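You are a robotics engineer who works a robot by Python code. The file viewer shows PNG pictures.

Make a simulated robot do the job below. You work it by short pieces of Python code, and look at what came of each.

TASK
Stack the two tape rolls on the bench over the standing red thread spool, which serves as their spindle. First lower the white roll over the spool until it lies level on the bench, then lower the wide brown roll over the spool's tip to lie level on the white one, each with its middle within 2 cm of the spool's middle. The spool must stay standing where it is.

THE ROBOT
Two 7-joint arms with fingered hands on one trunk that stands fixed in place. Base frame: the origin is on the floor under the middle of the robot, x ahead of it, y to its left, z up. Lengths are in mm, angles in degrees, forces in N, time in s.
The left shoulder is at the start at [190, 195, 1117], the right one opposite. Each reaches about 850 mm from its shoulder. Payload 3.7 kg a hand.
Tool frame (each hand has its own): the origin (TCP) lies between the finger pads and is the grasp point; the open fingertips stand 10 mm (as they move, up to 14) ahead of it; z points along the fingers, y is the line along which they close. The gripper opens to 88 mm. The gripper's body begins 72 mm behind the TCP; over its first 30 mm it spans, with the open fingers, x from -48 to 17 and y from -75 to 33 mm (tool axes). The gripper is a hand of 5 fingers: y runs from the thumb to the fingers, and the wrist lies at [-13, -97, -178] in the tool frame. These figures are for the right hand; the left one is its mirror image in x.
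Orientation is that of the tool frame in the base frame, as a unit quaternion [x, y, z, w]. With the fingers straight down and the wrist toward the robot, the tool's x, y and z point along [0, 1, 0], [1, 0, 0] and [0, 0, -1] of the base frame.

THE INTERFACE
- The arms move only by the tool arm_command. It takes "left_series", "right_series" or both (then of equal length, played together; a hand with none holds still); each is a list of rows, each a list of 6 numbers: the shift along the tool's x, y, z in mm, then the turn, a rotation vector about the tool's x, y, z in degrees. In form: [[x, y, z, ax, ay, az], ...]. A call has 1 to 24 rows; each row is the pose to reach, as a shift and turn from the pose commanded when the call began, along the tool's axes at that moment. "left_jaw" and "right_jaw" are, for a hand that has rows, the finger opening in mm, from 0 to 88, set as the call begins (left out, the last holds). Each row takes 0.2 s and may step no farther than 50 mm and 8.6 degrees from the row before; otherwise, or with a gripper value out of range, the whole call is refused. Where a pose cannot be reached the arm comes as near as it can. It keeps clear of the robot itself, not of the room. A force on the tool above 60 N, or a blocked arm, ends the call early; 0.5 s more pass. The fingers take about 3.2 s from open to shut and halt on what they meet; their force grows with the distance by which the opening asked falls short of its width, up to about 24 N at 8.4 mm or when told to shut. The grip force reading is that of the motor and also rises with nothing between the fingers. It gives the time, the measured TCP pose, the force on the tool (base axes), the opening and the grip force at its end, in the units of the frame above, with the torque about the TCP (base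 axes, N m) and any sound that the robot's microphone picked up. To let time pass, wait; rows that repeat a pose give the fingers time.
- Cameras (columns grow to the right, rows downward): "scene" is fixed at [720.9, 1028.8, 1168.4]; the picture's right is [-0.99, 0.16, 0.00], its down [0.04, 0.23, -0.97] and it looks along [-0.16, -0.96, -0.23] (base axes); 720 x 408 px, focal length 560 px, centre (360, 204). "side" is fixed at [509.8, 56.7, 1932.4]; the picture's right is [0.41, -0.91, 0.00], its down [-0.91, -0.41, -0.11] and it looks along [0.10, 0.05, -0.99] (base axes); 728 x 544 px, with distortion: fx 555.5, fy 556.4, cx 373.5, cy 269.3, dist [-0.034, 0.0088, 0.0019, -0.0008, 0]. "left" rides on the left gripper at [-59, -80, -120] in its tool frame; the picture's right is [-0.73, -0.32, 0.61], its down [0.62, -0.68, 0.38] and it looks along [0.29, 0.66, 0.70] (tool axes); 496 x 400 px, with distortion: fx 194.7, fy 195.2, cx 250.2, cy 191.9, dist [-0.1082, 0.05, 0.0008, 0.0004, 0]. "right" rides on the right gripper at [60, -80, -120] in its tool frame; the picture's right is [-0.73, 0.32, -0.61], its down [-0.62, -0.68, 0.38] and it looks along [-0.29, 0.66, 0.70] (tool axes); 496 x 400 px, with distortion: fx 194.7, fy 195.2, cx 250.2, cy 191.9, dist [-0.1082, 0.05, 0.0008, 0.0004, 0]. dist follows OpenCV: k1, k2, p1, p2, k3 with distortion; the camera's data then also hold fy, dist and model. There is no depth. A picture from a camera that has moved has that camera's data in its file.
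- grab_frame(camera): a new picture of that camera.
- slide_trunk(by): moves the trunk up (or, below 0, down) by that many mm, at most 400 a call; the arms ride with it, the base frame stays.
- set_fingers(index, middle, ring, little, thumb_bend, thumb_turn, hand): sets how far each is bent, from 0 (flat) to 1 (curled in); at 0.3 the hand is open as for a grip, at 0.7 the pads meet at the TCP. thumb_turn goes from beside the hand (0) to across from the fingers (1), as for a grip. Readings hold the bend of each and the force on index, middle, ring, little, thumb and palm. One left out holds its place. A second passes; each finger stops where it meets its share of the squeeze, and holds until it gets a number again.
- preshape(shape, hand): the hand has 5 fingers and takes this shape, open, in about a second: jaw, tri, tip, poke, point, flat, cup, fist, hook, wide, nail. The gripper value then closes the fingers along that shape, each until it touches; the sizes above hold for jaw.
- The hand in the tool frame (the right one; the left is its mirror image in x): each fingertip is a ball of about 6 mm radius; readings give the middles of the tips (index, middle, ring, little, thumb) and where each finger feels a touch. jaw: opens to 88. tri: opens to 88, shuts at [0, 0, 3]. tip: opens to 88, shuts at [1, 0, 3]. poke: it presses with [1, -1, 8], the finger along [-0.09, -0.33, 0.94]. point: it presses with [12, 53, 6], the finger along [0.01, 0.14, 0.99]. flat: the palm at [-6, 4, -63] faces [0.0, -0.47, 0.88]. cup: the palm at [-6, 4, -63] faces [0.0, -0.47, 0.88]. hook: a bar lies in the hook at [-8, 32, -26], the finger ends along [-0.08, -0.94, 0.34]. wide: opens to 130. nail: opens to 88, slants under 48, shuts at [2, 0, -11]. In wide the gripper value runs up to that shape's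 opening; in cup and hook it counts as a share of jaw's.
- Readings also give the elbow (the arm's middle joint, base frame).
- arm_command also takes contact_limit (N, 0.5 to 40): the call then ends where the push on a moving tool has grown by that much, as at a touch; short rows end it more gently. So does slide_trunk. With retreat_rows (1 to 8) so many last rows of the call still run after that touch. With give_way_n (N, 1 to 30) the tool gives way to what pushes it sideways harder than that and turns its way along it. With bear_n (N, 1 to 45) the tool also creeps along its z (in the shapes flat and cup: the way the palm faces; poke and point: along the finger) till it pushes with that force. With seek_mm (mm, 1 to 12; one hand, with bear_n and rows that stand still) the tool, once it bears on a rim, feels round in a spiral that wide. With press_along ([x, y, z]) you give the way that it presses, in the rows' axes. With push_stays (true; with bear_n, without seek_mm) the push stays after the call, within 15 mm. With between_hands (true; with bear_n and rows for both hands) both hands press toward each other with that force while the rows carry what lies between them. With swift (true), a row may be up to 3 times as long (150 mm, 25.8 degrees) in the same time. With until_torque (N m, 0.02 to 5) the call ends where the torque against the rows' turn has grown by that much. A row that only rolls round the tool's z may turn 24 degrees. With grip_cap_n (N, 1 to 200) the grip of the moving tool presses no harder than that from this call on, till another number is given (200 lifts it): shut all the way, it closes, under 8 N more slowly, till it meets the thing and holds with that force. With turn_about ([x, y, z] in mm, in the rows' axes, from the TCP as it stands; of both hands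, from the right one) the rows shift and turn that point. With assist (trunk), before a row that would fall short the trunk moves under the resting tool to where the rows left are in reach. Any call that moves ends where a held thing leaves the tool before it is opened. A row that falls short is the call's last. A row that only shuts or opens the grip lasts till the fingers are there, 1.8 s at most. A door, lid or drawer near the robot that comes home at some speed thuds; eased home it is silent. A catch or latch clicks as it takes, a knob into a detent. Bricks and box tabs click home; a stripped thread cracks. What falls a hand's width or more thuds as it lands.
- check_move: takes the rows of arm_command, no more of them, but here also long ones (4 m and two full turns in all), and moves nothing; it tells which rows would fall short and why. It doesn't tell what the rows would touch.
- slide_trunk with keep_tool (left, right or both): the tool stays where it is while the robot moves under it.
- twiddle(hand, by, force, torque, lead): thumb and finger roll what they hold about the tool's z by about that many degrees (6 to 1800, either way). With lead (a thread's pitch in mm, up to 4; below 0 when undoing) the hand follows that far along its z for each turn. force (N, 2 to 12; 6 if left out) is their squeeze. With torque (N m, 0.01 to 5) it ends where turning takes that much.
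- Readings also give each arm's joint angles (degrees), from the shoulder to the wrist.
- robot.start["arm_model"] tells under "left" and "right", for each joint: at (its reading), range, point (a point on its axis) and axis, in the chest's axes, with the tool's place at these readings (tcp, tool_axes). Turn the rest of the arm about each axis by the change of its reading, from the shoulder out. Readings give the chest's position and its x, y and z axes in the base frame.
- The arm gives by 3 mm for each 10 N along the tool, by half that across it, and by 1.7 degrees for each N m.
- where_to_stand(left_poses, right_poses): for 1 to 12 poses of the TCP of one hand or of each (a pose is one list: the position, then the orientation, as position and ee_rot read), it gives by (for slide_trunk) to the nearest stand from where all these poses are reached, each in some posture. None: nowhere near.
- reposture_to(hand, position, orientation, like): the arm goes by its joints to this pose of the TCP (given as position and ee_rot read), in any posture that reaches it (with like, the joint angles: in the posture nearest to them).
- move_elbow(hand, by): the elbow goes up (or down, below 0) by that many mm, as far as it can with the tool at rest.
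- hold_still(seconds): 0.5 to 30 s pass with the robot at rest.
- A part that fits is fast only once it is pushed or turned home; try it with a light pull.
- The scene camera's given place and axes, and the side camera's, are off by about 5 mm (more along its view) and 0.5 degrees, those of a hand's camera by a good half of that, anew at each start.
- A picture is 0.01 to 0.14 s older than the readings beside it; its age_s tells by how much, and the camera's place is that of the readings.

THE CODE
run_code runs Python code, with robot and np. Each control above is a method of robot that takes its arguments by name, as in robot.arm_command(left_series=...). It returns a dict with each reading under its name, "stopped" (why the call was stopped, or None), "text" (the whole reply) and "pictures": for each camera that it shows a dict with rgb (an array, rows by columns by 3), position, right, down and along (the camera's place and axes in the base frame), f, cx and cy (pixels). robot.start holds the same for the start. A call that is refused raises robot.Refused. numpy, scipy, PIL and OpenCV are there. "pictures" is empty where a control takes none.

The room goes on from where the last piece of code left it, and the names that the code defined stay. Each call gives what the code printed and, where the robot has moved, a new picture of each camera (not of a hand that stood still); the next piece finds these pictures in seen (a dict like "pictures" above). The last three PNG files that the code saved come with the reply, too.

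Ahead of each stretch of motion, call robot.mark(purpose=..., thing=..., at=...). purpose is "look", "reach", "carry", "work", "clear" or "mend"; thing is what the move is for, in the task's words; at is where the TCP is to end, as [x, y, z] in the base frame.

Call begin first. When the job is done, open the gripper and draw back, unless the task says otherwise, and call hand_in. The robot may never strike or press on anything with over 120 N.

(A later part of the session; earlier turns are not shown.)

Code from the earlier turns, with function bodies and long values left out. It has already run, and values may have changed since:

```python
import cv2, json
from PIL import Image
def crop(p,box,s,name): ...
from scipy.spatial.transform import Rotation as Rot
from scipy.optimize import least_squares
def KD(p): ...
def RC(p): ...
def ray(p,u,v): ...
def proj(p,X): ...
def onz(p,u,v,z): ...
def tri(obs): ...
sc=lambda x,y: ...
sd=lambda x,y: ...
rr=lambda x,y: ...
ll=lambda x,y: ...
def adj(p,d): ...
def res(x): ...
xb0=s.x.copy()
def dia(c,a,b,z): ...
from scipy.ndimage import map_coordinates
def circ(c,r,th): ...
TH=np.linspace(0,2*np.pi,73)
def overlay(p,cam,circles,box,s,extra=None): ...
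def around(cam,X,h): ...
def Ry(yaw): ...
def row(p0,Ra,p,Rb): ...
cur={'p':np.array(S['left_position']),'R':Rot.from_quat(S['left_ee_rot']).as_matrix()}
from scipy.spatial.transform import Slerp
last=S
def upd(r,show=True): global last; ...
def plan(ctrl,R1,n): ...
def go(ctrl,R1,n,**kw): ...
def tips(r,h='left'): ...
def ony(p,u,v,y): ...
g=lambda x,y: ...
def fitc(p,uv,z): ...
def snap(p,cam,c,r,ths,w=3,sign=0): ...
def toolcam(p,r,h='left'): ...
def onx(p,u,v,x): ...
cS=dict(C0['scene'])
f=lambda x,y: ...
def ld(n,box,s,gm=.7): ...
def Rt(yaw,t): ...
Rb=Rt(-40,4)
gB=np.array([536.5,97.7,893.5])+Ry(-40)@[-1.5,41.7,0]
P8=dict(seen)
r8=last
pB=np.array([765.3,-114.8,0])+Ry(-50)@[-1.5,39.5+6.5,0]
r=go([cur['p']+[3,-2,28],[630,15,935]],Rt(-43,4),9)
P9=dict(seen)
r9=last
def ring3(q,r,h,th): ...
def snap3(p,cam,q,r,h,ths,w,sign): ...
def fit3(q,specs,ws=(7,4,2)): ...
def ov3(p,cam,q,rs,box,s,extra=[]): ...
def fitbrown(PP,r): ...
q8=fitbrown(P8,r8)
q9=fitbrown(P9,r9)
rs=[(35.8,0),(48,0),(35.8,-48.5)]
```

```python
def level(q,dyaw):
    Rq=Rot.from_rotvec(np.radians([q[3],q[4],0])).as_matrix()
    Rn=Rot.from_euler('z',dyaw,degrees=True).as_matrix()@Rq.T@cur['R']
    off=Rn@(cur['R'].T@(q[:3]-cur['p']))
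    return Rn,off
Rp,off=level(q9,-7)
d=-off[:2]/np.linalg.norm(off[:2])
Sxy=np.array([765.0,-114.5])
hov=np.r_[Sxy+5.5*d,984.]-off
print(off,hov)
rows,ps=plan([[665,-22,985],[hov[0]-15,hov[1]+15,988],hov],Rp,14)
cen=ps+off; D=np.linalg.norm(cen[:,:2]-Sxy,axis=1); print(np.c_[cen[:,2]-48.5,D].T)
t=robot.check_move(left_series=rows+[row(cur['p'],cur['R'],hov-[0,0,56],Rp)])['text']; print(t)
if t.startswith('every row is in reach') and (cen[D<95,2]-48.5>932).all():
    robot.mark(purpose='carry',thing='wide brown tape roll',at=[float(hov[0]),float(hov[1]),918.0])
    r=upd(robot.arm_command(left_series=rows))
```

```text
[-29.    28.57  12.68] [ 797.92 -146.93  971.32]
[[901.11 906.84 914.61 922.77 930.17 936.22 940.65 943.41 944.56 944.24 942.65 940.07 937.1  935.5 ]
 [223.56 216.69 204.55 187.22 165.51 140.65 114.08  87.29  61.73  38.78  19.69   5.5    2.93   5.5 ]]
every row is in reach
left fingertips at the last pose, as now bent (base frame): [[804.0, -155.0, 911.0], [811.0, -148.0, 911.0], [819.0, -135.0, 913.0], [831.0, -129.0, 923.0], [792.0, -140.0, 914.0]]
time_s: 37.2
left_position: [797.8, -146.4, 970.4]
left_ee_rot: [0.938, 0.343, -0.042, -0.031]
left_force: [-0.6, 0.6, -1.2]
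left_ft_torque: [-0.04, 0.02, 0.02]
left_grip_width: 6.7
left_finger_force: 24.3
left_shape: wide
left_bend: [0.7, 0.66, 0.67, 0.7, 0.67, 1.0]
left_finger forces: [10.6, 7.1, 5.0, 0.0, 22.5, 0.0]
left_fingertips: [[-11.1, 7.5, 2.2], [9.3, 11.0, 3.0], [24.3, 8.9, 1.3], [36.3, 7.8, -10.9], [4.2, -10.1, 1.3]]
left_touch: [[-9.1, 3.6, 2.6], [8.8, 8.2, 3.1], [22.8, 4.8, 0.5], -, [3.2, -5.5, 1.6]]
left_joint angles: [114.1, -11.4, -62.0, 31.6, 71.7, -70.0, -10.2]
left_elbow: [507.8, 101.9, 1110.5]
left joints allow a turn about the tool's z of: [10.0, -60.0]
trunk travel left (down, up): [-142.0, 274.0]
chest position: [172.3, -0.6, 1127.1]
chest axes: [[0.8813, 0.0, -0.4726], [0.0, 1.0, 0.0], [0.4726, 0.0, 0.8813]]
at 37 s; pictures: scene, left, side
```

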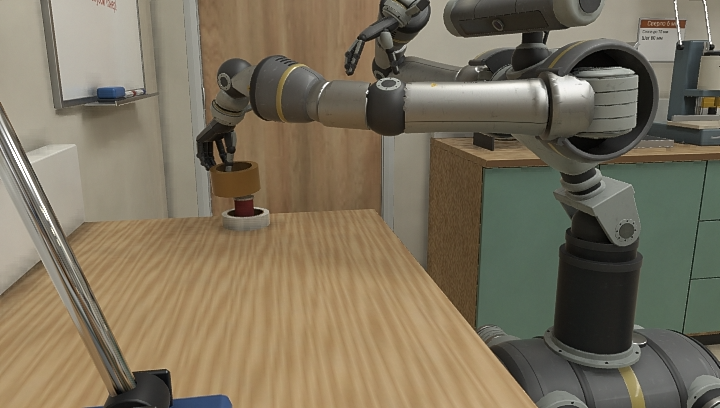

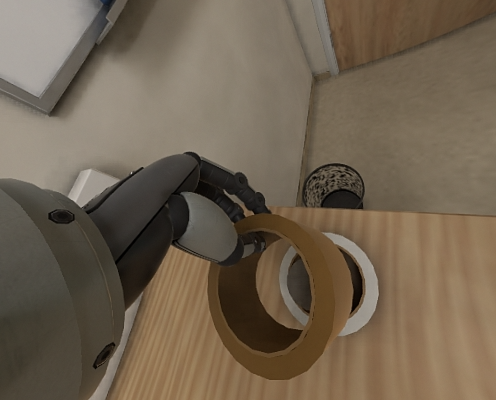

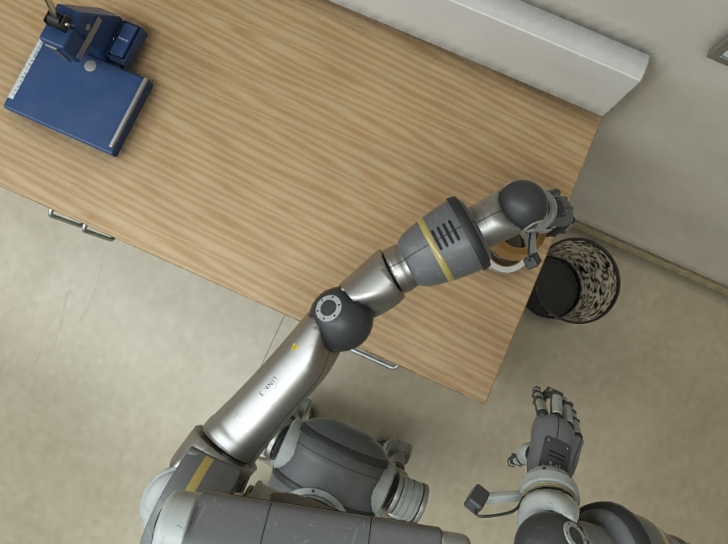

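```python
P10=dict(seen); r10=last
p=P10['left']
c=cur['p']+cur['R']@[12,-40,-11]
spec=lambda p:[(p,p,35.8,0,np.arange(10,275,12),0),(p,p,35.8,-48.5,np.r_[np.arange(-20,110,12)],-1),(p,p,48,0,np.arange(10,130,12),0)]
# first guess from hand-picked points
pk=[(35.8,0,[(218,287),(230,325),(262,351),(300,338),(313,295),(298,251),(265,230)]),(35.8,-48.5,[(256,275),(265,305),(285,326),(265,250)])]
def rs_(q):
    o=[]
    for r_,h,uv in pk:
        cv=proj(p,ring3(q,r_,h,np.linspace(0,2*np.pi,1500)))
        o+=[np.linalg.norm(cv-a,axis=1).min() for a in uv]
    return o
q0=least_squares(rs_,np.r_[c,0,0],diff_step=None,max_nfev=30).x; print(q0)
q10,e=fit3(q0,spec(p),(3,2)); print(q10,e,cur['R'].T@(q10[:3]-cur['p']))
ex=[(np.r_[Sxy,918.],22),(np.array([763,-117.5,883]),48.3)]
Image.fromarray(ov3(p,p,q10,rs,(195,165,390,390),5,ex)).save('a.png')
Image.fromarray(ov3(P10['scene'],cS,q10,[(48,0),(48,-48.5)],(185,110,295,240),8)).save('b.png')
Image.fromarray(ov3(P10['right'],adj(P10['right'],xb0[12:18]),q10,[(48,0),(48,-48.5)],(160,80,270,190),8)).save('c.png')
```

```text
[ 778.44 -106.93  983.55   -5.77    3.55]
[ 779.81 -106.36  982.75   -5.41    3.34] 0.20648230880200236 [ 11.46 -43.14  -9.31]
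at 37 s; pictures: a.png, b.png, c.png
```

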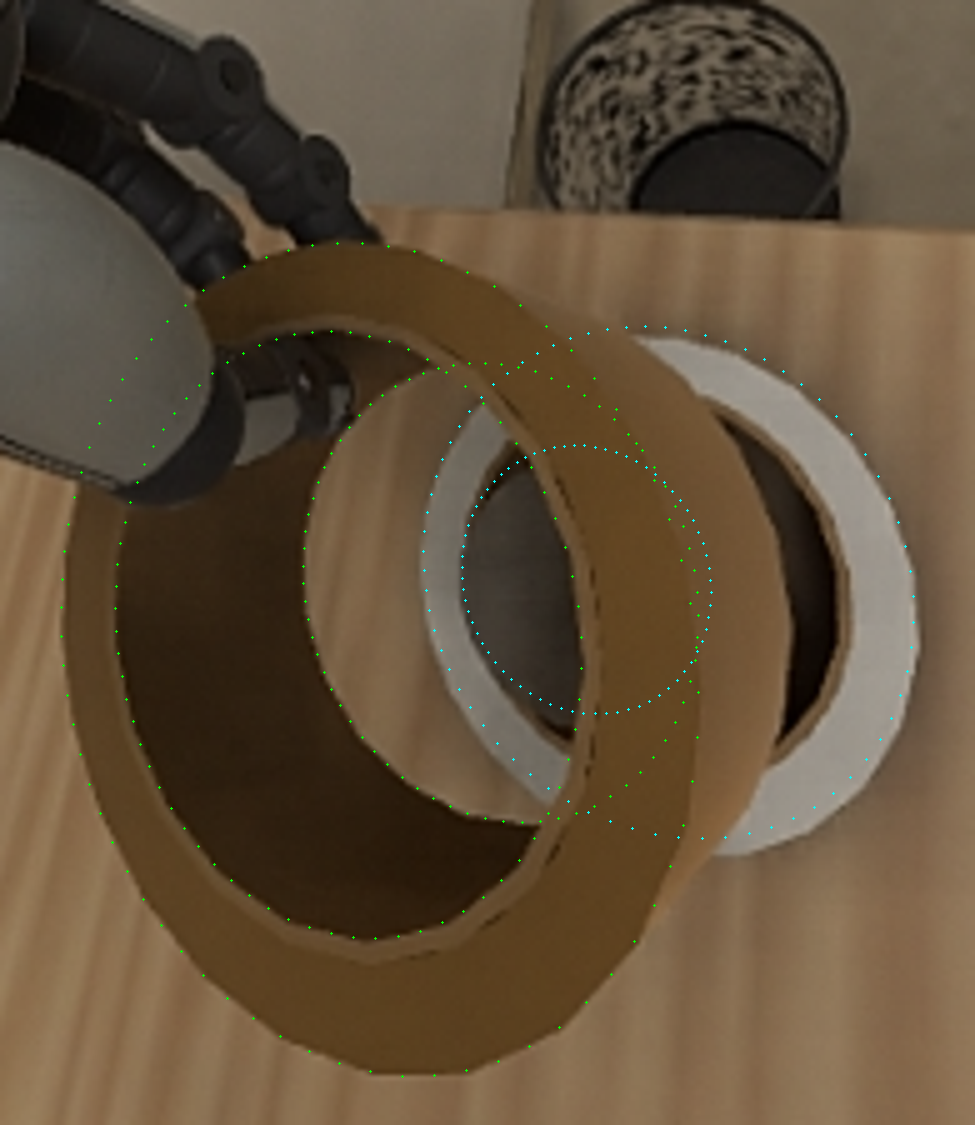

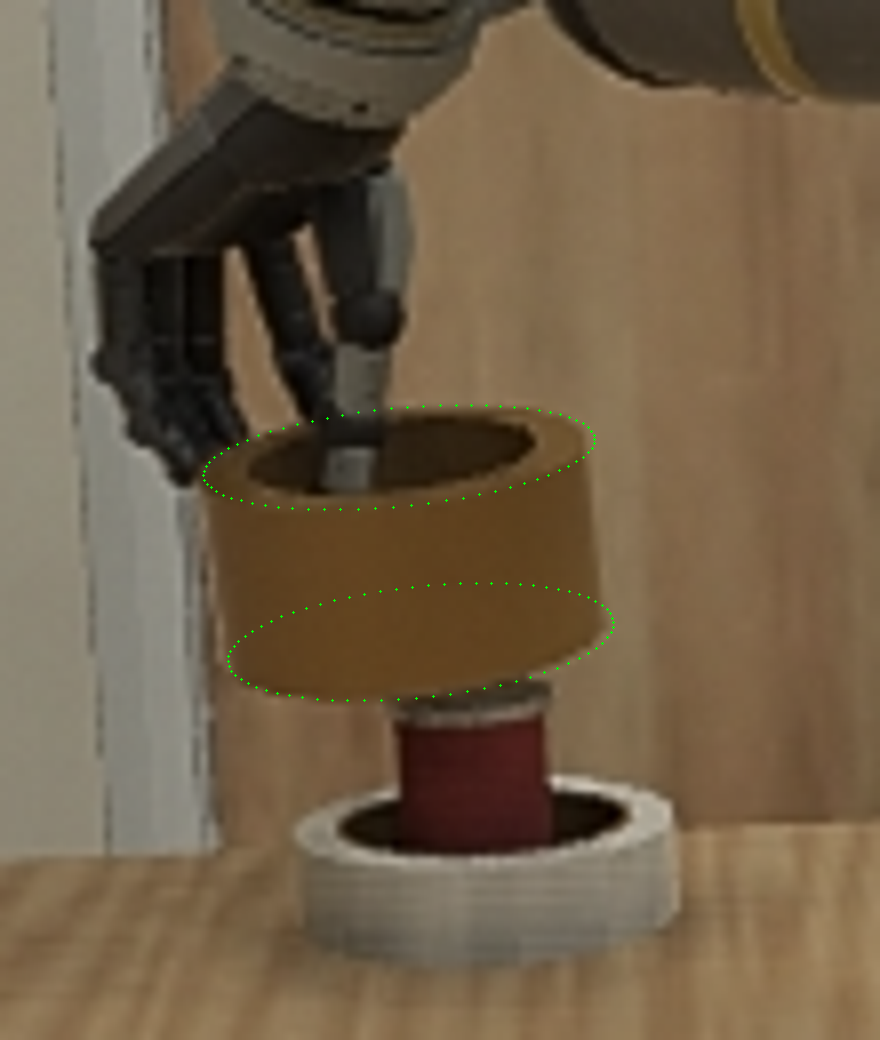

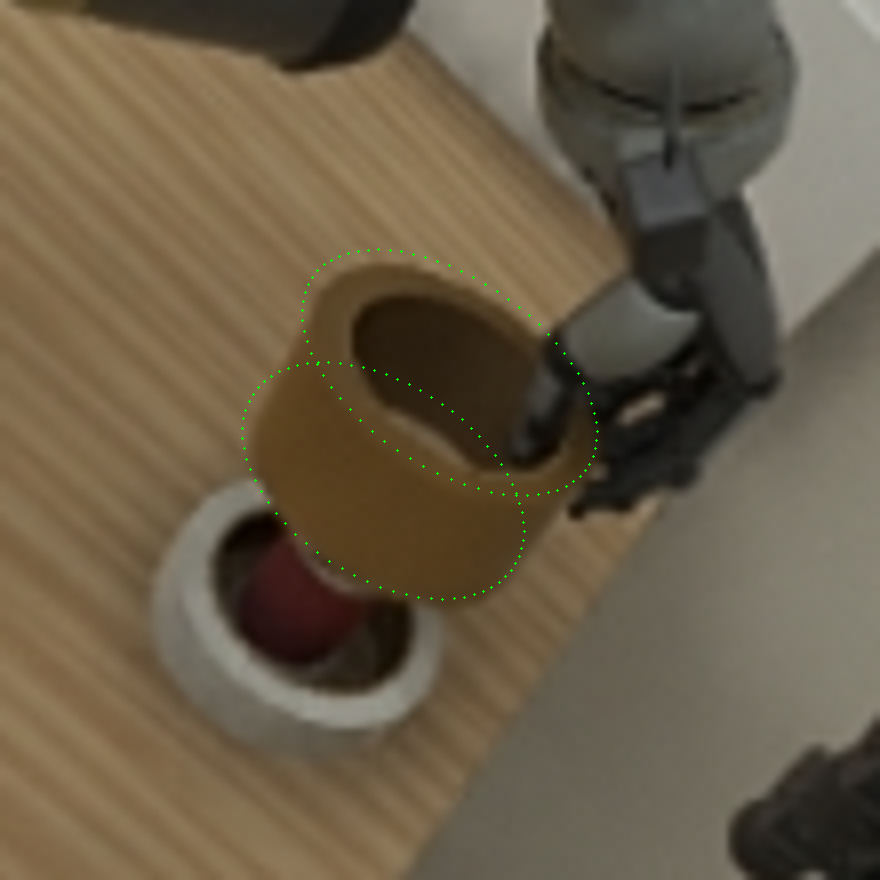

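```python
Sh=np.array([765.,-112.8])
Rp,off=level(q10,0)
th=Rp@np.array(last['left_fingertips'][4])-off; d=th[:2]/np.linalg.norm(th[:2])
hov=np.r_[Sh+4.5*d,975.]-off
print(off,d,hov)
rows,ps=plan([[hov[0],hov[1],hov[2]+6],hov],Rp,5)
t=robot.check_move(left_series=rows+[row(cur['p'],cur['R'],hov-[0,0,47],Rp)])['text']; print(t)
if t.startswith('every row is in reach'):
    robot.mark(purpose='carry',thing='wide brown tape roll',at=[float(hov[0]),float(hov[1]),float(hov[2]-43)])
    r=upd(robot.arm_command(left_series=rows))
```

```text
[-18.79  38.74  15.01] [ 0.48 -0.88] [ 785.94 -155.49  959.99]
every row is in reach
left fingertips at the last pose, as now bent (base frame): [[783.0, -166.0, 910.0], [800.0, -157.0, 910.0], [810.0, -146.0, 912.0], [819.0, -139.0, 925.0], [782.0, -144.0, 913.0]]
time_s: 38.7
left_position: [787.1, -155.2, 961.2]
left_ee_rot: [0.937, 0.343, 0.0, -0.064]
left_force: [0.5, 0.1, -0.7]
left_ft_torque: [-0.06, -0.05, -0.02]
left_grip_width: 6.3
left_finger_force: 24.8
left_shape: wide
left_bend: [0.64, 0.66, 0.71, 0.7, 0.68, 1.0]
left_finger forces: [15.8, 6.2, 2.2, 0.0, 18.7, 0.1]
left_fingertips: [[-2.9, 11.3, 3.6], [9.9, 10.3, 2.4], [22.9, 4.8, -1.0], [36.3, 7.8, -10.9], [0.4, -7.4, 2.2]]
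left_touch: [[-1.9, 10.1, 3.4], [8.4, 7.4, 3.7], [21.2, 1.4, -0.1], -, [1.4, -5.1, 2.4]]
left_joint angles: [117.0, -9.5, -77.0, 39.0, 77.6, -67.1, -2.7]
left_elbow: [509.7, 107.9, 1117.6]
left joints allow a turn about the tool's z of: [10.0, -60.0]
trunk travel left (down, up): [-142.0, 274.0]
chest position: [171.8, -0.9, 1126.3]
chest axes: [[0.8799, 0.0, -0.4752], [0.0, 1.0, 0.0001], [0.4752, -0.0001, 0.8799]]
at 39 s; pictures: scene, left, side
```

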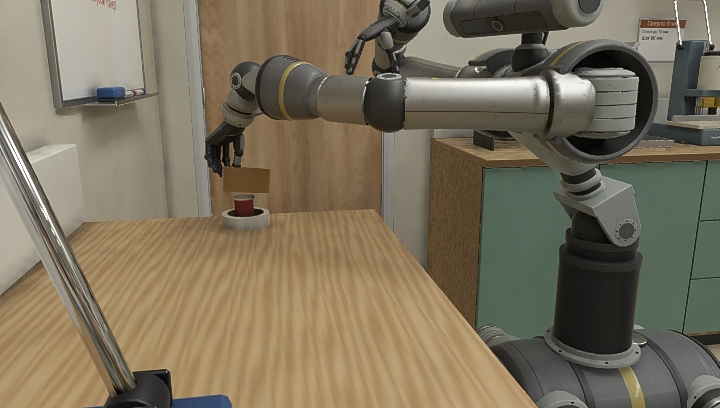

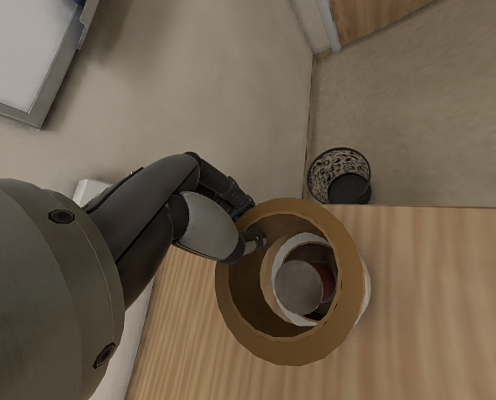

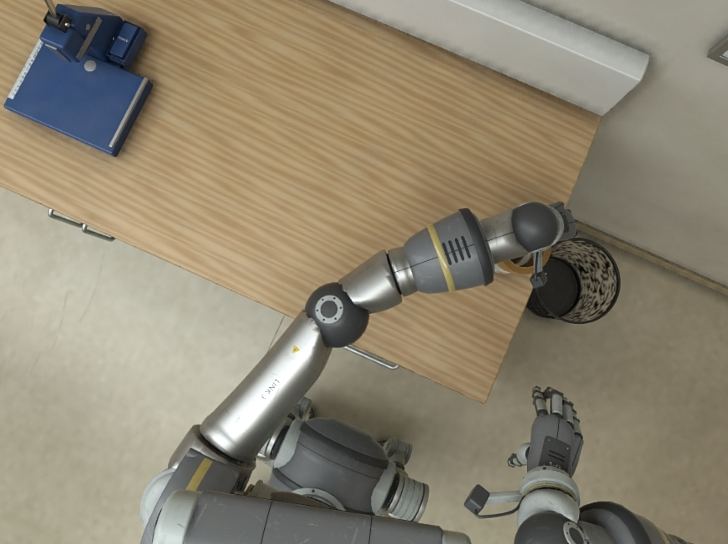

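```python
P11=dict(seen); r11=last; p=P11['left']
q11,e=fit3(np.r_[cur['p']+off,0,0],spec(p),(5,3,2)); print(q11,e,cur['R'].T@(q11[:3]-cur['p']))
ex=[(np.r_[Sh,918.],22),(np.array([763,-115.8,883]),48.3)]
Image.fromarray(ov3(p,p,q11,rs,(195,165,390,390),5,ex)).save('a.png')
Image.fromarray(np.hstack([ov3(P11['scene'],cS,q11,[(48,0),(48,-48.5)],(195,130,295,240),7),ov3(P11['right'],adj(P11['right'],xb0[12:18]),q11,[],(160,80,260,190),7)])).save('b.png')
```

```text
[ 766.56 -116.77  981.63   -6.14    3.02] 0.8314949154328757 [  9.9  -44.73 -14.75]
at 39 s; pictures: a.png, b.png
```

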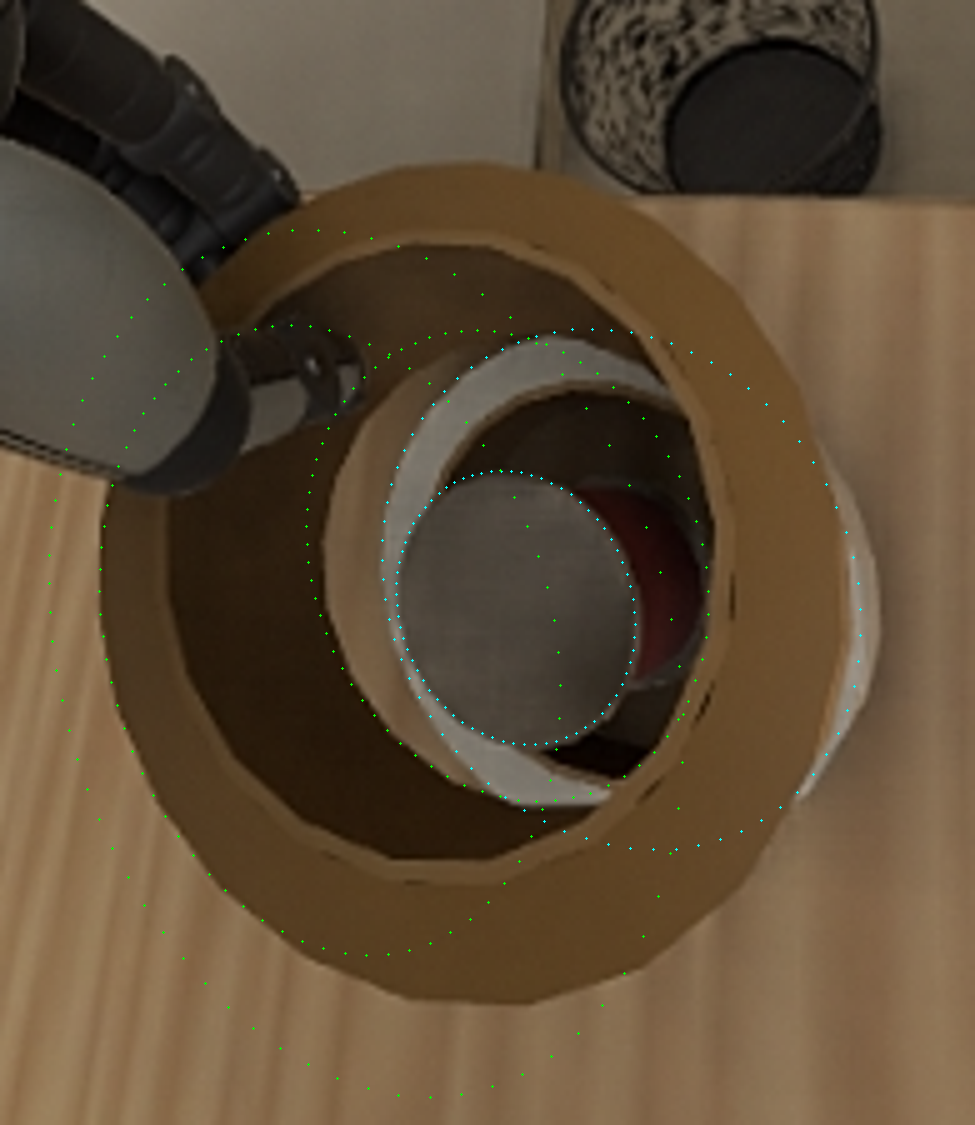

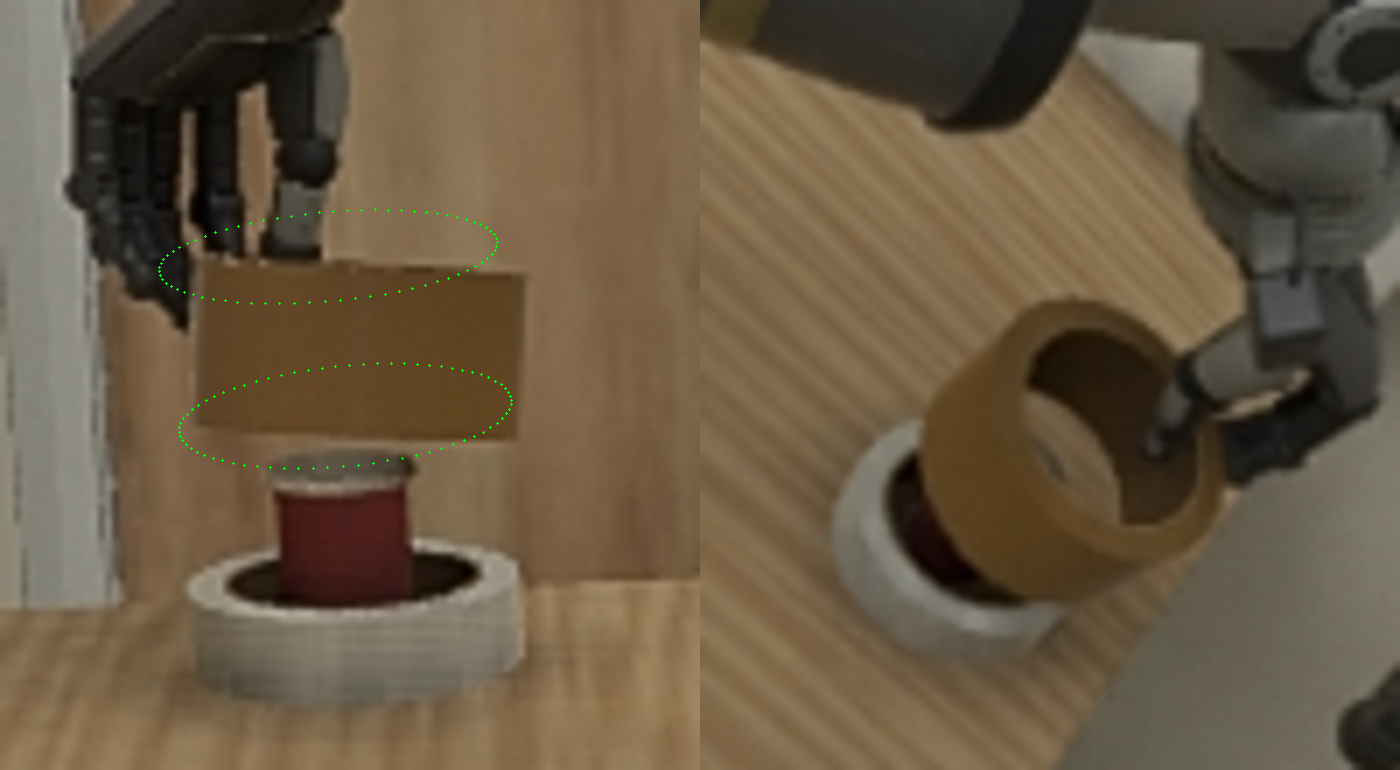

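```python
def totool(q,r):
    R=Rot.from_quat(r['left_ee_rot']).as_matrix(); n=Rot.from_rotvec(np.radians([q[3],q[4],0])).apply([0,0,1])
    return R.T@(q[:3]-r['left_position']),R.T@n
def tobase(c,n,pp,R):
    n=R@n; return np.r_[pp+R@c,np.degrees(-np.arcsin(n[1])),np.degrees(np.arcsin(n[0]))]
q11,e=fit3(tobase(*totool(q9,r9),cur['p'],cur['R']),[(p,p,35.8,0,np.arange(10,275,12),0),(p,p,35.8,-48.5,np.arange(-60,120,12),-1),(p,p,48,0,np.r_[np.arange(10,170,12),np.arange(240,290,12)],0)],(5,3,2)); print(q11,e)
for q,r_ in((q8,r8),(q9,r9),(q10,r10),(q11,r11)):
    c,n=totool(q,r_); print('top',c,'bottom',c-48.5*n,'n',np.degrees(n[:2]),' now: ',tobase(c,n,cur['p'],cur['R']),cur['p']+cur['R']@(c-48.5*n))
Image.fromarray(ov3(p,p,q11,rs,(195,165,390,390),4,ex)).save('a.png')
```

```text
[ 755.58 -130.85  975.27    9.15   -5.18] 0.24197746886513552
top [ -2.88 -40.08 -11.15] bottom [ -2.8  -36.86  37.24] n [-0.08 -3.8 ]  now:  [ 759.62 -128.07  976.94    4.04    0.  ] [ 759.62 -124.65  928.56]
top [ -4.71 -41.43  -8.91] bottom [ -1.85 -37.28  39.33] n [-3.38 -4.9 ]  now:  [ 757.25 -127.96  974.8     5.32   -3.24] [ 759.99 -123.47  926.59]
top [ 11.46 -43.14  -9.31] bottom [  9.12 -37.27  38.77] n [ 2.76 -6.93]  now:  [ 768.53 -116.32  976.12   -0.2     0.14] [ 768.41 -116.49  927.62]
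top [ -7.82 -40.37  -9.65] bottom [ -1.63 -37.67  38.37] n [-7.31 -3.19]  now:  [ 755.58 -130.85  975.27    9.13   -5.16] [ 759.94 -123.15  927.59]
at 39 s; pictures: a.png
```

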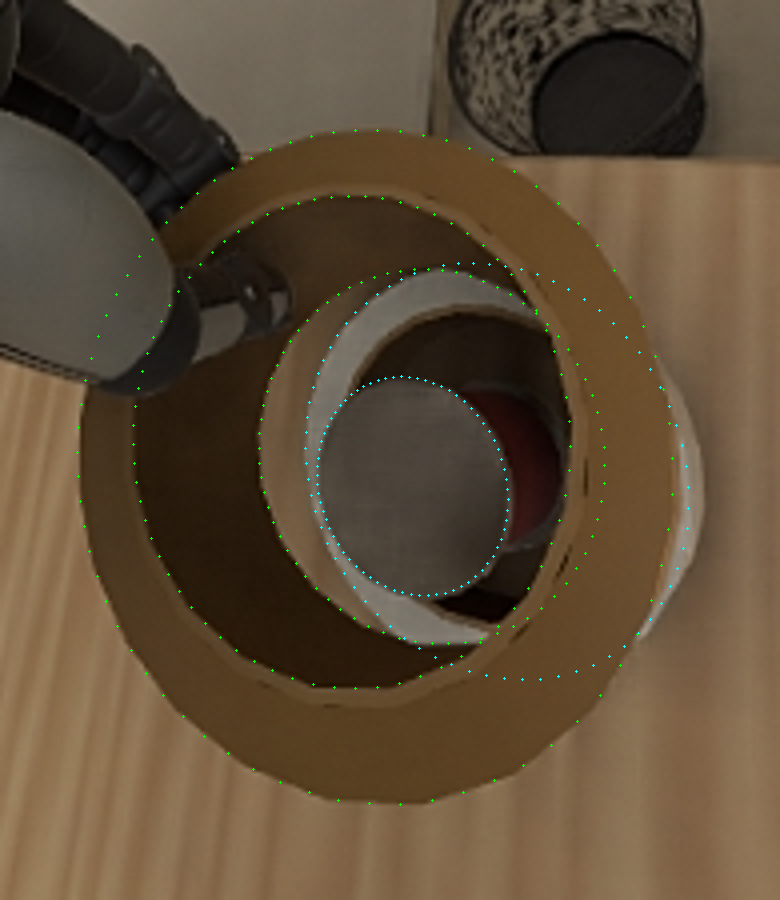

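```python
n0=np.array([np.radians(-4.8),np.radians(-4),-1]); n0/=np.linalg.norm(n0)
c0=np.array([2,-37.5,38.5])+48.5*n0
Rp,off=level(tobase(c0,n0,cur['p'],cur['R']),0)
d=-off[:2]/np.linalg.norm(off[:2])
low=np.r_[Sh+4.5*d,893+48.5]-off
print(off,low)
rows,ps=plan([[low[0],low[1],cur['p'][2]+3],[low[0],low[1],cur['p'][2]-3],low],Rp,7)
# finish the turn in the first three rows
full=np.array(rows[-1][3:])
for k,a in enumerate([.25,.65,.92,1,1,1,1]): rows[k][3:]=(a*full).tolist()
for rw,pp in zip(rows,ps):
    Rk=cur['R']@Rot.from_rotvec(np.radians(rw[3:])).as_matrix(); o=[]
    for q,r_ in((q10,r10),(q11,r11)):
        c,n=totool(q,r_); b=pp+Rk@(c-48.5*n); nb=Rk@n; m=b+nb*max(0,918-b[2])
        o+=[b[2],np.linalg.norm(b[:2]-Sh),np.linalg.norm(m[:2]-Sh)]
    print(np.array(o))
t=robot.check_move(left_series=rows)['text']; print(t)
if t.startswith('every row is in reach'):
    robot.mark(purpose='carry',thing='wide brown tape roll',at=[float(low[0]),float(low[1]),float(low[2]-9)])
    r=upd(robot.arm_command(left_series=rows))
```

```text
[-26.53  30.07  12.66] [ 794.51 -146.25  928.84]
[927.21   5.21   5.21 927.52  10.76  10.76]
[925.45   6.78   6.78 926.3    7.43   7.43]
[917.4    8.28   8.32 918.62   5.81   5.81]
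[908.07   8.51   9.38 909.39   5.66   6.  ]
[899.85   8.59  10.28 901.17   5.57   6.24]
[894.15   8.6   10.88 895.47   5.57   6.46]
[892.12   8.6   11.1  893.44   5.57   6.55]
every row is in reach
left fingertips at the last pose, as now bent (base frame): [[798.0, -157.0, 924.0], [808.0, -148.0, 925.0], [814.0, -134.0, 927.0], [827.0, -129.0, 936.0], [789.0, -139.0, 927.0]]
time_s: 40.5
left_position: [793.2, -144.9, 929.7]
left_ee_rot: [0.939, 0.34, -0.049, -0.016]
left_force: [-0.7, 0.2, -1.5]
left_ft_torque: [-0.05, -0.03, -0.01]
left_grip_width: 6.2
left_finger_force: 23.8
left_shape: wide
left_bend: [0.66, 0.67, 0.7, 0.7, 0.68, 1.0]
left_finger forces: [13.2, 6.3, 2.2, 0.0, 19.7, 0.0]
left_fingertips: [[-4.7, 9.6, 3.3], [9.8, 9.9, 1.3], [23.6, 5.8, 0.1], [36.3, 7.8, -10.9], [0.2, -8.6, 2.5]]
left_touch: [[-3.5, 7.3, 3.9], [8.9, 7.3, 2.6], [21.3, 2.7, 1.0], -, [1.3, -5.1, 1.7]]
left_joint angles: [114.6, -6.6, -81.0, 37.3, 88.9, -60.3, -7.2]
left_elbow: [514.4, 128.1, 1101.7]
left joints allow a turn about the tool's z of: [10.0, -70.0]
trunk travel left (down, up): [-142.0, 274.0]
chest position: [171.6, -0.8, 1127.1]
chest axes: [[0.8809, 0.0, -0.4734], [0.0, 1.0, 0.0], [0.4734, 0.0, 0.8809]]
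at 41 s; pictures: scene, left, side
```

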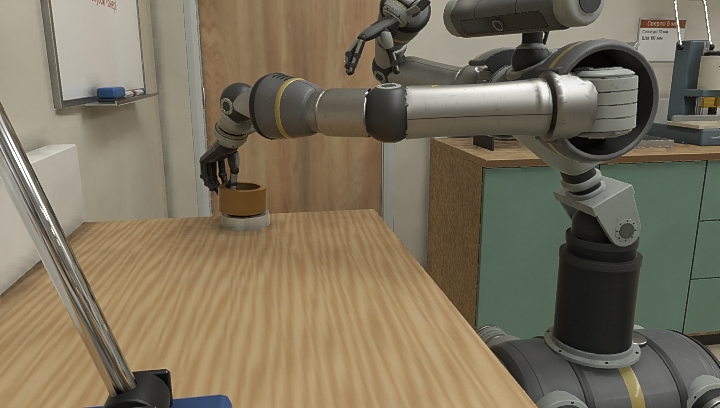

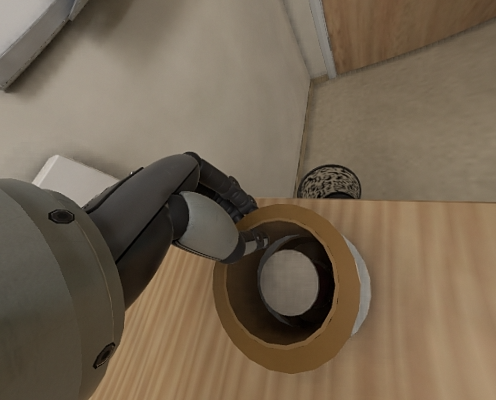

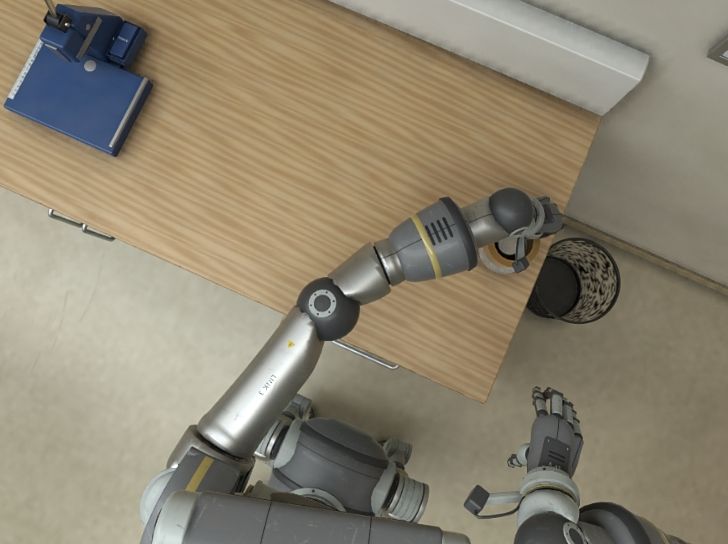

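```python
P12=dict(seen); r12=last; p=P12['left']
q12,e=fit3(tobase(c0,n0,cur['p'],cur['R']),[(p,p,35.8,0,np.arange(10,275,12),1),(p,p,48,0,np.r_[np.arange(10,150,12),np.arange(240,290,12)],0)],(5,3,2)); print(q12,e)
u=snap(p,p,np.r_[Sh,918],22,np.arange(0,360,15),w=3,sign=-1); s_=fitc(p,u,918); print('spool',s_)
print('thumb',tips(last)[4],np.linalg.norm(tips(last)[4][:2]-s_[0][:2]))
Image.fromarray(ov3(p,p,q12,rs,(195,165,390,390),4,ex)).save('a.png')
Image.fromarray(ov3(P12['scene'],cS,q12,[(48,0),(48,-48.5)],(195,130,295,240),7)).save('b.png')
```

```text
[ 765.26 -114.24  940.46   -1.05   -3.42] 0.18666333784364855
spool (array([ 764.94, -112.54,   22.04]), np.float64(0.25297538955105026))
thumb [ 787.62 -138.17  927.74] 34.22225008691904
at 41 s; pictures: a.png, b.png
```

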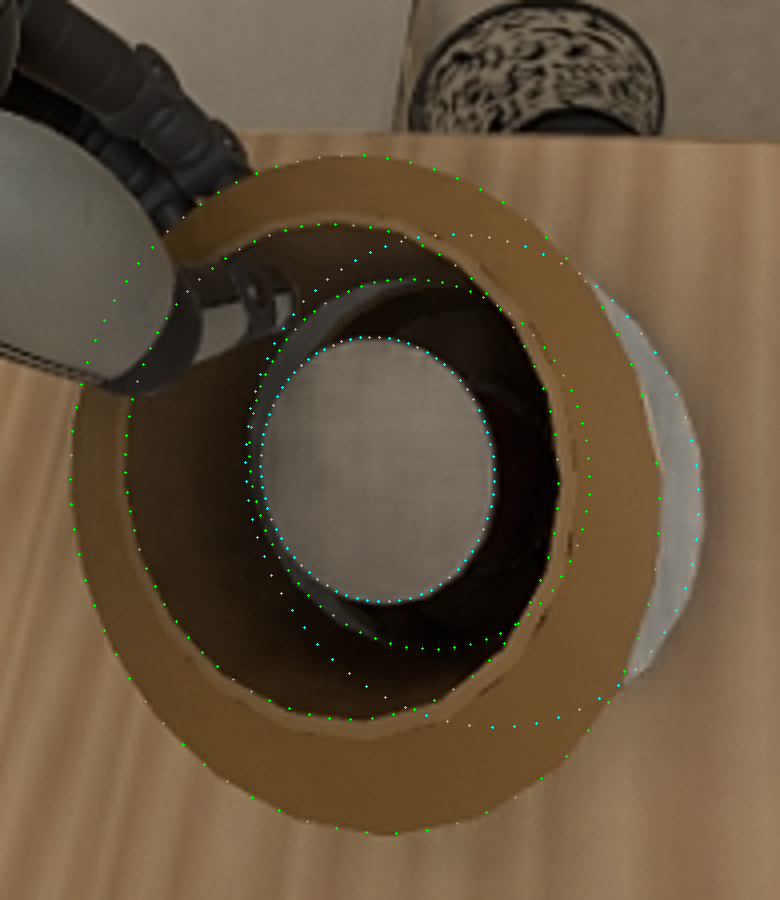

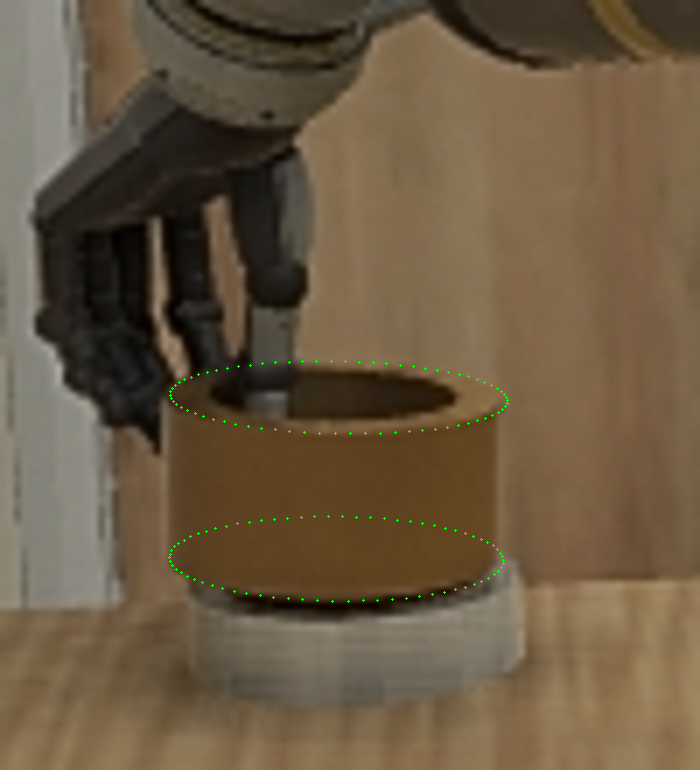

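```python
dv=np.array([-0.5,-2.5,-13])
rows=[(cur['R'].T@(dv*[min(1,a*1.6),min(1,a*1.6),a])).tolist()+[0,0,0] for a in (.25,.5,.7,.85,1)]
robot.mark(purpose='carry',thing='wide brown tape roll',at=(cur['p']+[-.5,-2.5,-10]).tolist())
r=upd(robot.arm_command(left_series=rows,contact_limit=3.5))
```

```text
time_s: 42.1
left_position: [792.7, -148.8, 918.5]
left_ee_rot: [0.939, 0.34, -0.05, -0.019]
left_force: [1.0, -1.4, 0.6]
left_ft_torque: [0.02, 0.01, -0.01]
left_grip_width: 6.0
left_finger_force: 23.8
left_shape: wide
left_bend: [0.67, 0.66, 0.7, 0.7, 0.68, 1.0]
left_finger forces: [11.7, 5.6, 3.7, 0.0, 22.7, 0.0]
left_fingertips: [[-9.5, 9.7, 2.8], [8.9, 11.3, 2.8], [24.3, 6.8, 0.4], [36.3, 7.8, -10.9], [0.2, -8.6, 2.5]]
left_touch: [[-10.7, 6.3, 3.4], [8.4, 7.2, 3.5], [21.7, 2.2, 1.4], -, [0.3, -4.0, 2.2]]
left_joint angles: [113.7, -7.3, -80.9, 36.5, 88.3, -59.7, -7.4]
left_elbow: [514.3, 122.6, 1095.9]
left joints allow a turn about the tool's z of: [10.0, -70.0]
trunk travel left (down, up): [-142.0, 274.0]
chest position: [171.7, -0.8, 1126.9]
chest axes: [[0.8807, 0.0, -0.4737], [0.0, 1.0, 0.0], [0.4737, 0.0, 0.8807]]
stopped in row 5 (left hand): the force on the tool changed by as much as was asked; the commanded pose now lies on the row's line, as far along as the tool got
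at 42 s; pictures: scene, left, side
```

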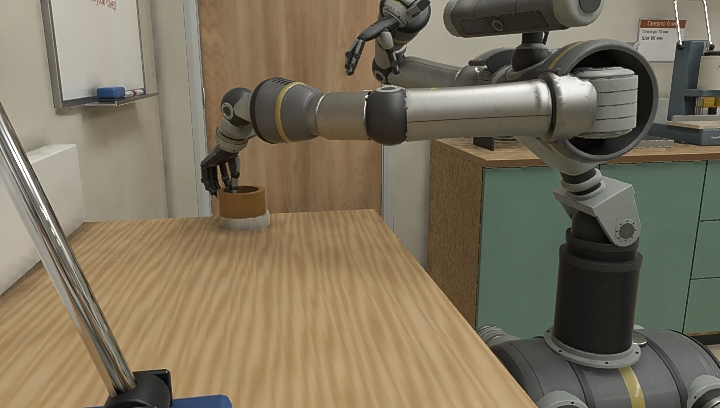

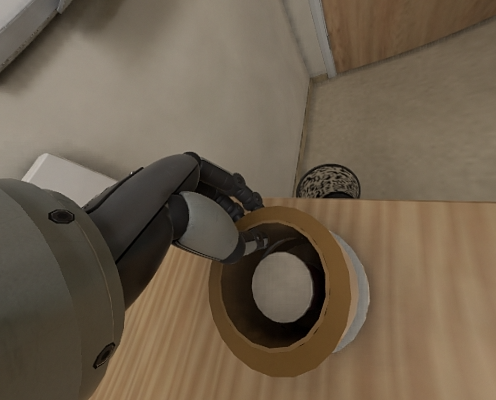

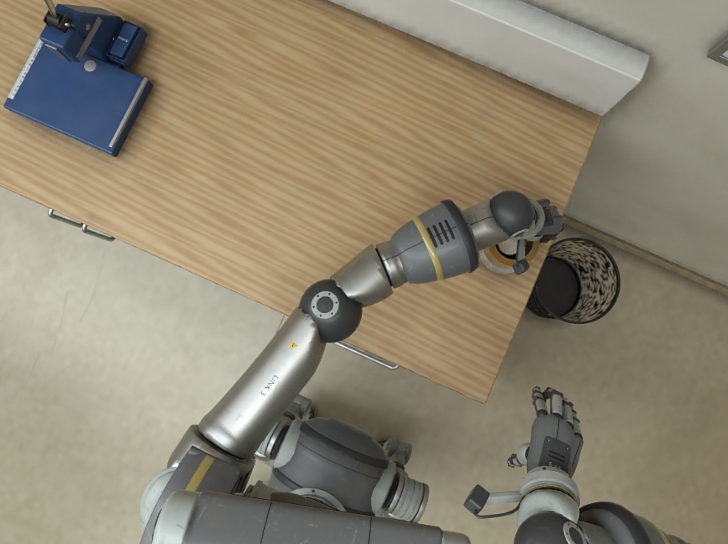

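```python
P13=dict(seen); r13=last; p=P13['left']
q13,e=fit3(tobase(*totool(q12,r12),cur['p'],cur['R']),[(p,p,35.8,0,np.arange(10,275,12),1),(p,p,48,0,np.r_[np.arange(10,150,12),np.arange(240,290,12)],0)],(6,3,2)); print(q13,e)
u=snap(p,p,np.r_[Sh,918],22,np.arange(0,360,15),w=3,sign=-1); s_=fitc(p,u,918); print('spool',s_)
print('thumb',tips(last)[4],np.linalg.norm(tips(last)[4][:2]-s_[0][:2]))
Image.fromarray(ov3(p,p,q13,rs,(195,165,390,390),4,ex)).save('a.png')
Image.fromarray(ov3(P13['scene'],cS,q13,[],(195,130,295,240),7)).save('b.png')
```

```text
[ 768.6  -115.8   933.85   -0.15    0.24] 0.15800628436013564
spool (array([ 765.45, -112.8 ,   22.13]), np.float64(0.48504183988761795))
thumb [ 787.11 -142.06  916.6 ] 36.40088476217573
at 42 s; pictures: a.png, b.png
```

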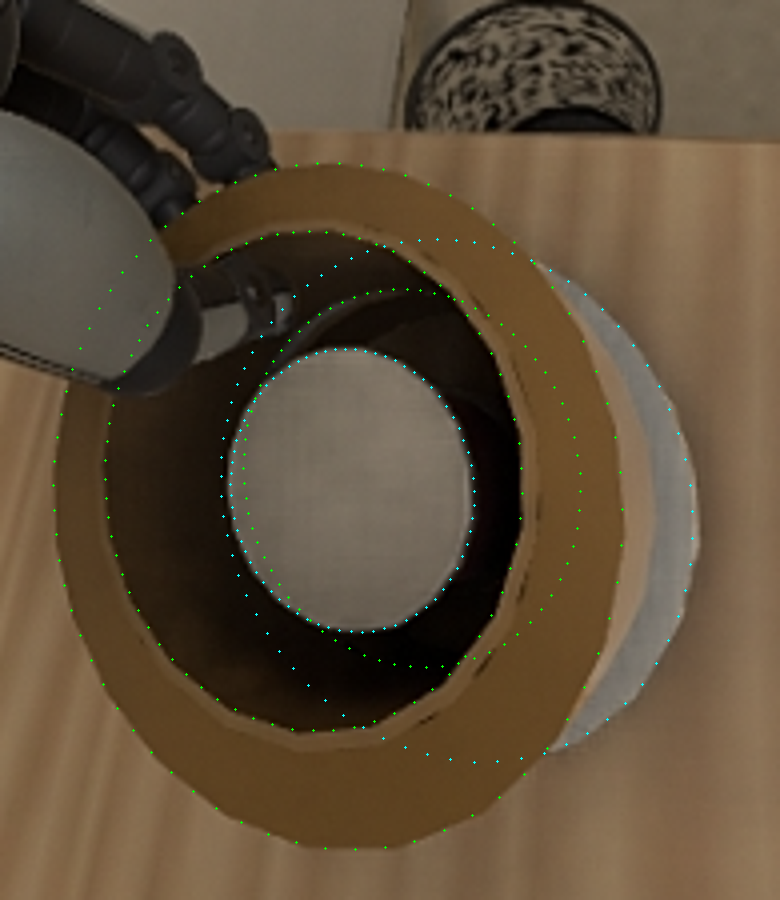

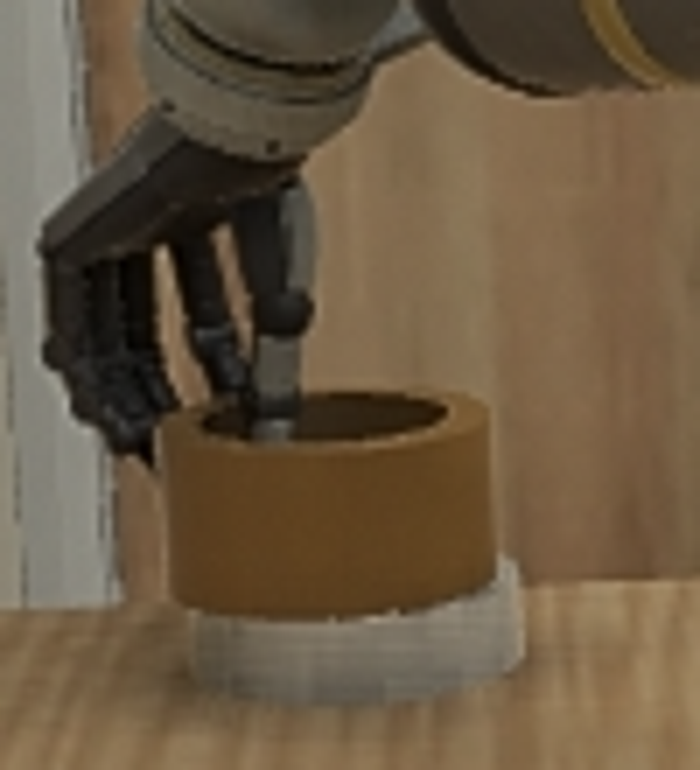

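```python
end=np.array([640.,60.,1040.])
robot.mark(purpose='clear',thing='wide brown tape roll',at=end.tolist())
r=upd(robot.arm_command(left_series=[[0,0,0,0,0,0]],left_jaw=17))
if max(r['left_finger forces'])<0.5:
    p0=cur['p']; R0_=cur['R']
    up=[p0+[0.6,-0.7,h] for h in (3,11,23,38)]
    pts_=np.array([up[-1],up[-1]+[0,0,65],end]); t=np.linspace(0,1,300)[:,None]
    cv=(1-t)**2*pts_[0]+2*t*(1-t)*pts_[1]+t**2*pts_[2]; L=np.r_[0,np.cumsum(np.linalg.norm(np.diff(cv,axis=0),axis=1))]
    st=np.cumsum([18,24,32,40,44,44,38,28,16,6.]); st/=st[-1]
    sl=Slerp([0,1],Rot.from_matrix([R0_,Ry(-35)]))
    rows=[row(p0,R0_,a,R0_) for a in up]+[row(p0,R0_,[np.interp(a*L[-1],L,cv[:,k]) for k in range(3)],sl(a).as_matrix()) for a in st]
    rows=[[float(v) for v in rw] for rw in rows]
    t=robot.check_move(left_series=rows)['text']; print(t)
    if t.startswith('every row is in reach'): r=upd(robot.arm_command(left_series=rows))
```

```text
time_s: 43.6
left_position: [792.9, -148.7, 918.4]
left_ee_rot: [0.939, 0.34, -0.05, -0.019]
left_force: [-0.1, -0.1, 0.5]
left_mean force: [0.0, 0.02, 0.54]
left_ft_torque: [-0.01, -0.02, -0.01]
left_grip_width: 18.4
left_finger_force: 0.0
left_shape: wide
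left_bend: [0.63, 0.62, 0.62, 0.63, 0.61, 1.0]
left_finger forces: [0.0, 0.0, 0.0, 0.0, 0.1, 0.0]
left_fingertips: [[-6.2, 14.2, 2.8], [9.5, 13.2, 4.4], [24.1, 15.2, 0.1], [35.4, 16.0, -10.6], [0.2, -15.7, 1.4]]
left_joint angles: [113.7, -7.3, -80.9, 36.5, 88.3, -59.7, -7.5]
left_elbow: [514.3, 122.6, 1095.9]
left joints allow a turn about the tool's z of: [10.0, -70.0]
trunk travel left (down, up): [-142.0, 274.0]
chest position: [171.8, -0.8, 1127.0]
chest axes: [[0.8807, 0.0, -0.4737], [0.0, 1.0, 0.0], [0.4737, 0.0, 0.8807]]
every row is in reach
left fingertips at the last pose, as now bent (base frame): [[648.0, 47.0, 1038.0], [656.0, 60.0, 1037.0], [666.0, 71.0, 1041.0], [673.0, 80.0, 1052.0], [626.0, 69.0, 1039.0]]
time_s: 46.8
left_position: [639.0, 60.0, 1041.7]
left_ee_rot: [0.888, 0.46, -0.001, 0.002]
left_force: [-0.9, -0.6, -0.2]
left_ft_torque: [0.0, -0.01, 0.03]
left_grip_width: 18.5
left_finger_force: 0.0
left_shape: wide
left_bend: [0.62, 0.63, 0.62, 0.63, 0.61, 1.0]
left_finger forces: [0.0, 0.1, 0.0, 0.0, 0.1, 0.1]
left_fingertips: [[-4.9, 13.7, 2.8], [8.9, 13.8, 2.3], [22.8, 15.5, 0.2], [35.4, 16.0, -10.6], [0.2, -15.7, 1.4]]
left_joint angles: [128.0, 44.0, -83.6, 114.5, 79.3, -69.2, 39.2]
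left_elbow: [446.8, 408.8, 1163.8]
left joints allow a turn about the tool's z of: [190.0, -170.0]
trunk travel left (down, up): [-142.0, 274.0]
chest position: [172.0, -0.8, 1126.7]
chest axes: [[0.8803, 0.0, -0.4743], [0.0, 1.0, 0.0], [0.4743, 0.0, 0.8803]]
at 47 s; pictures: scene, left, side
```

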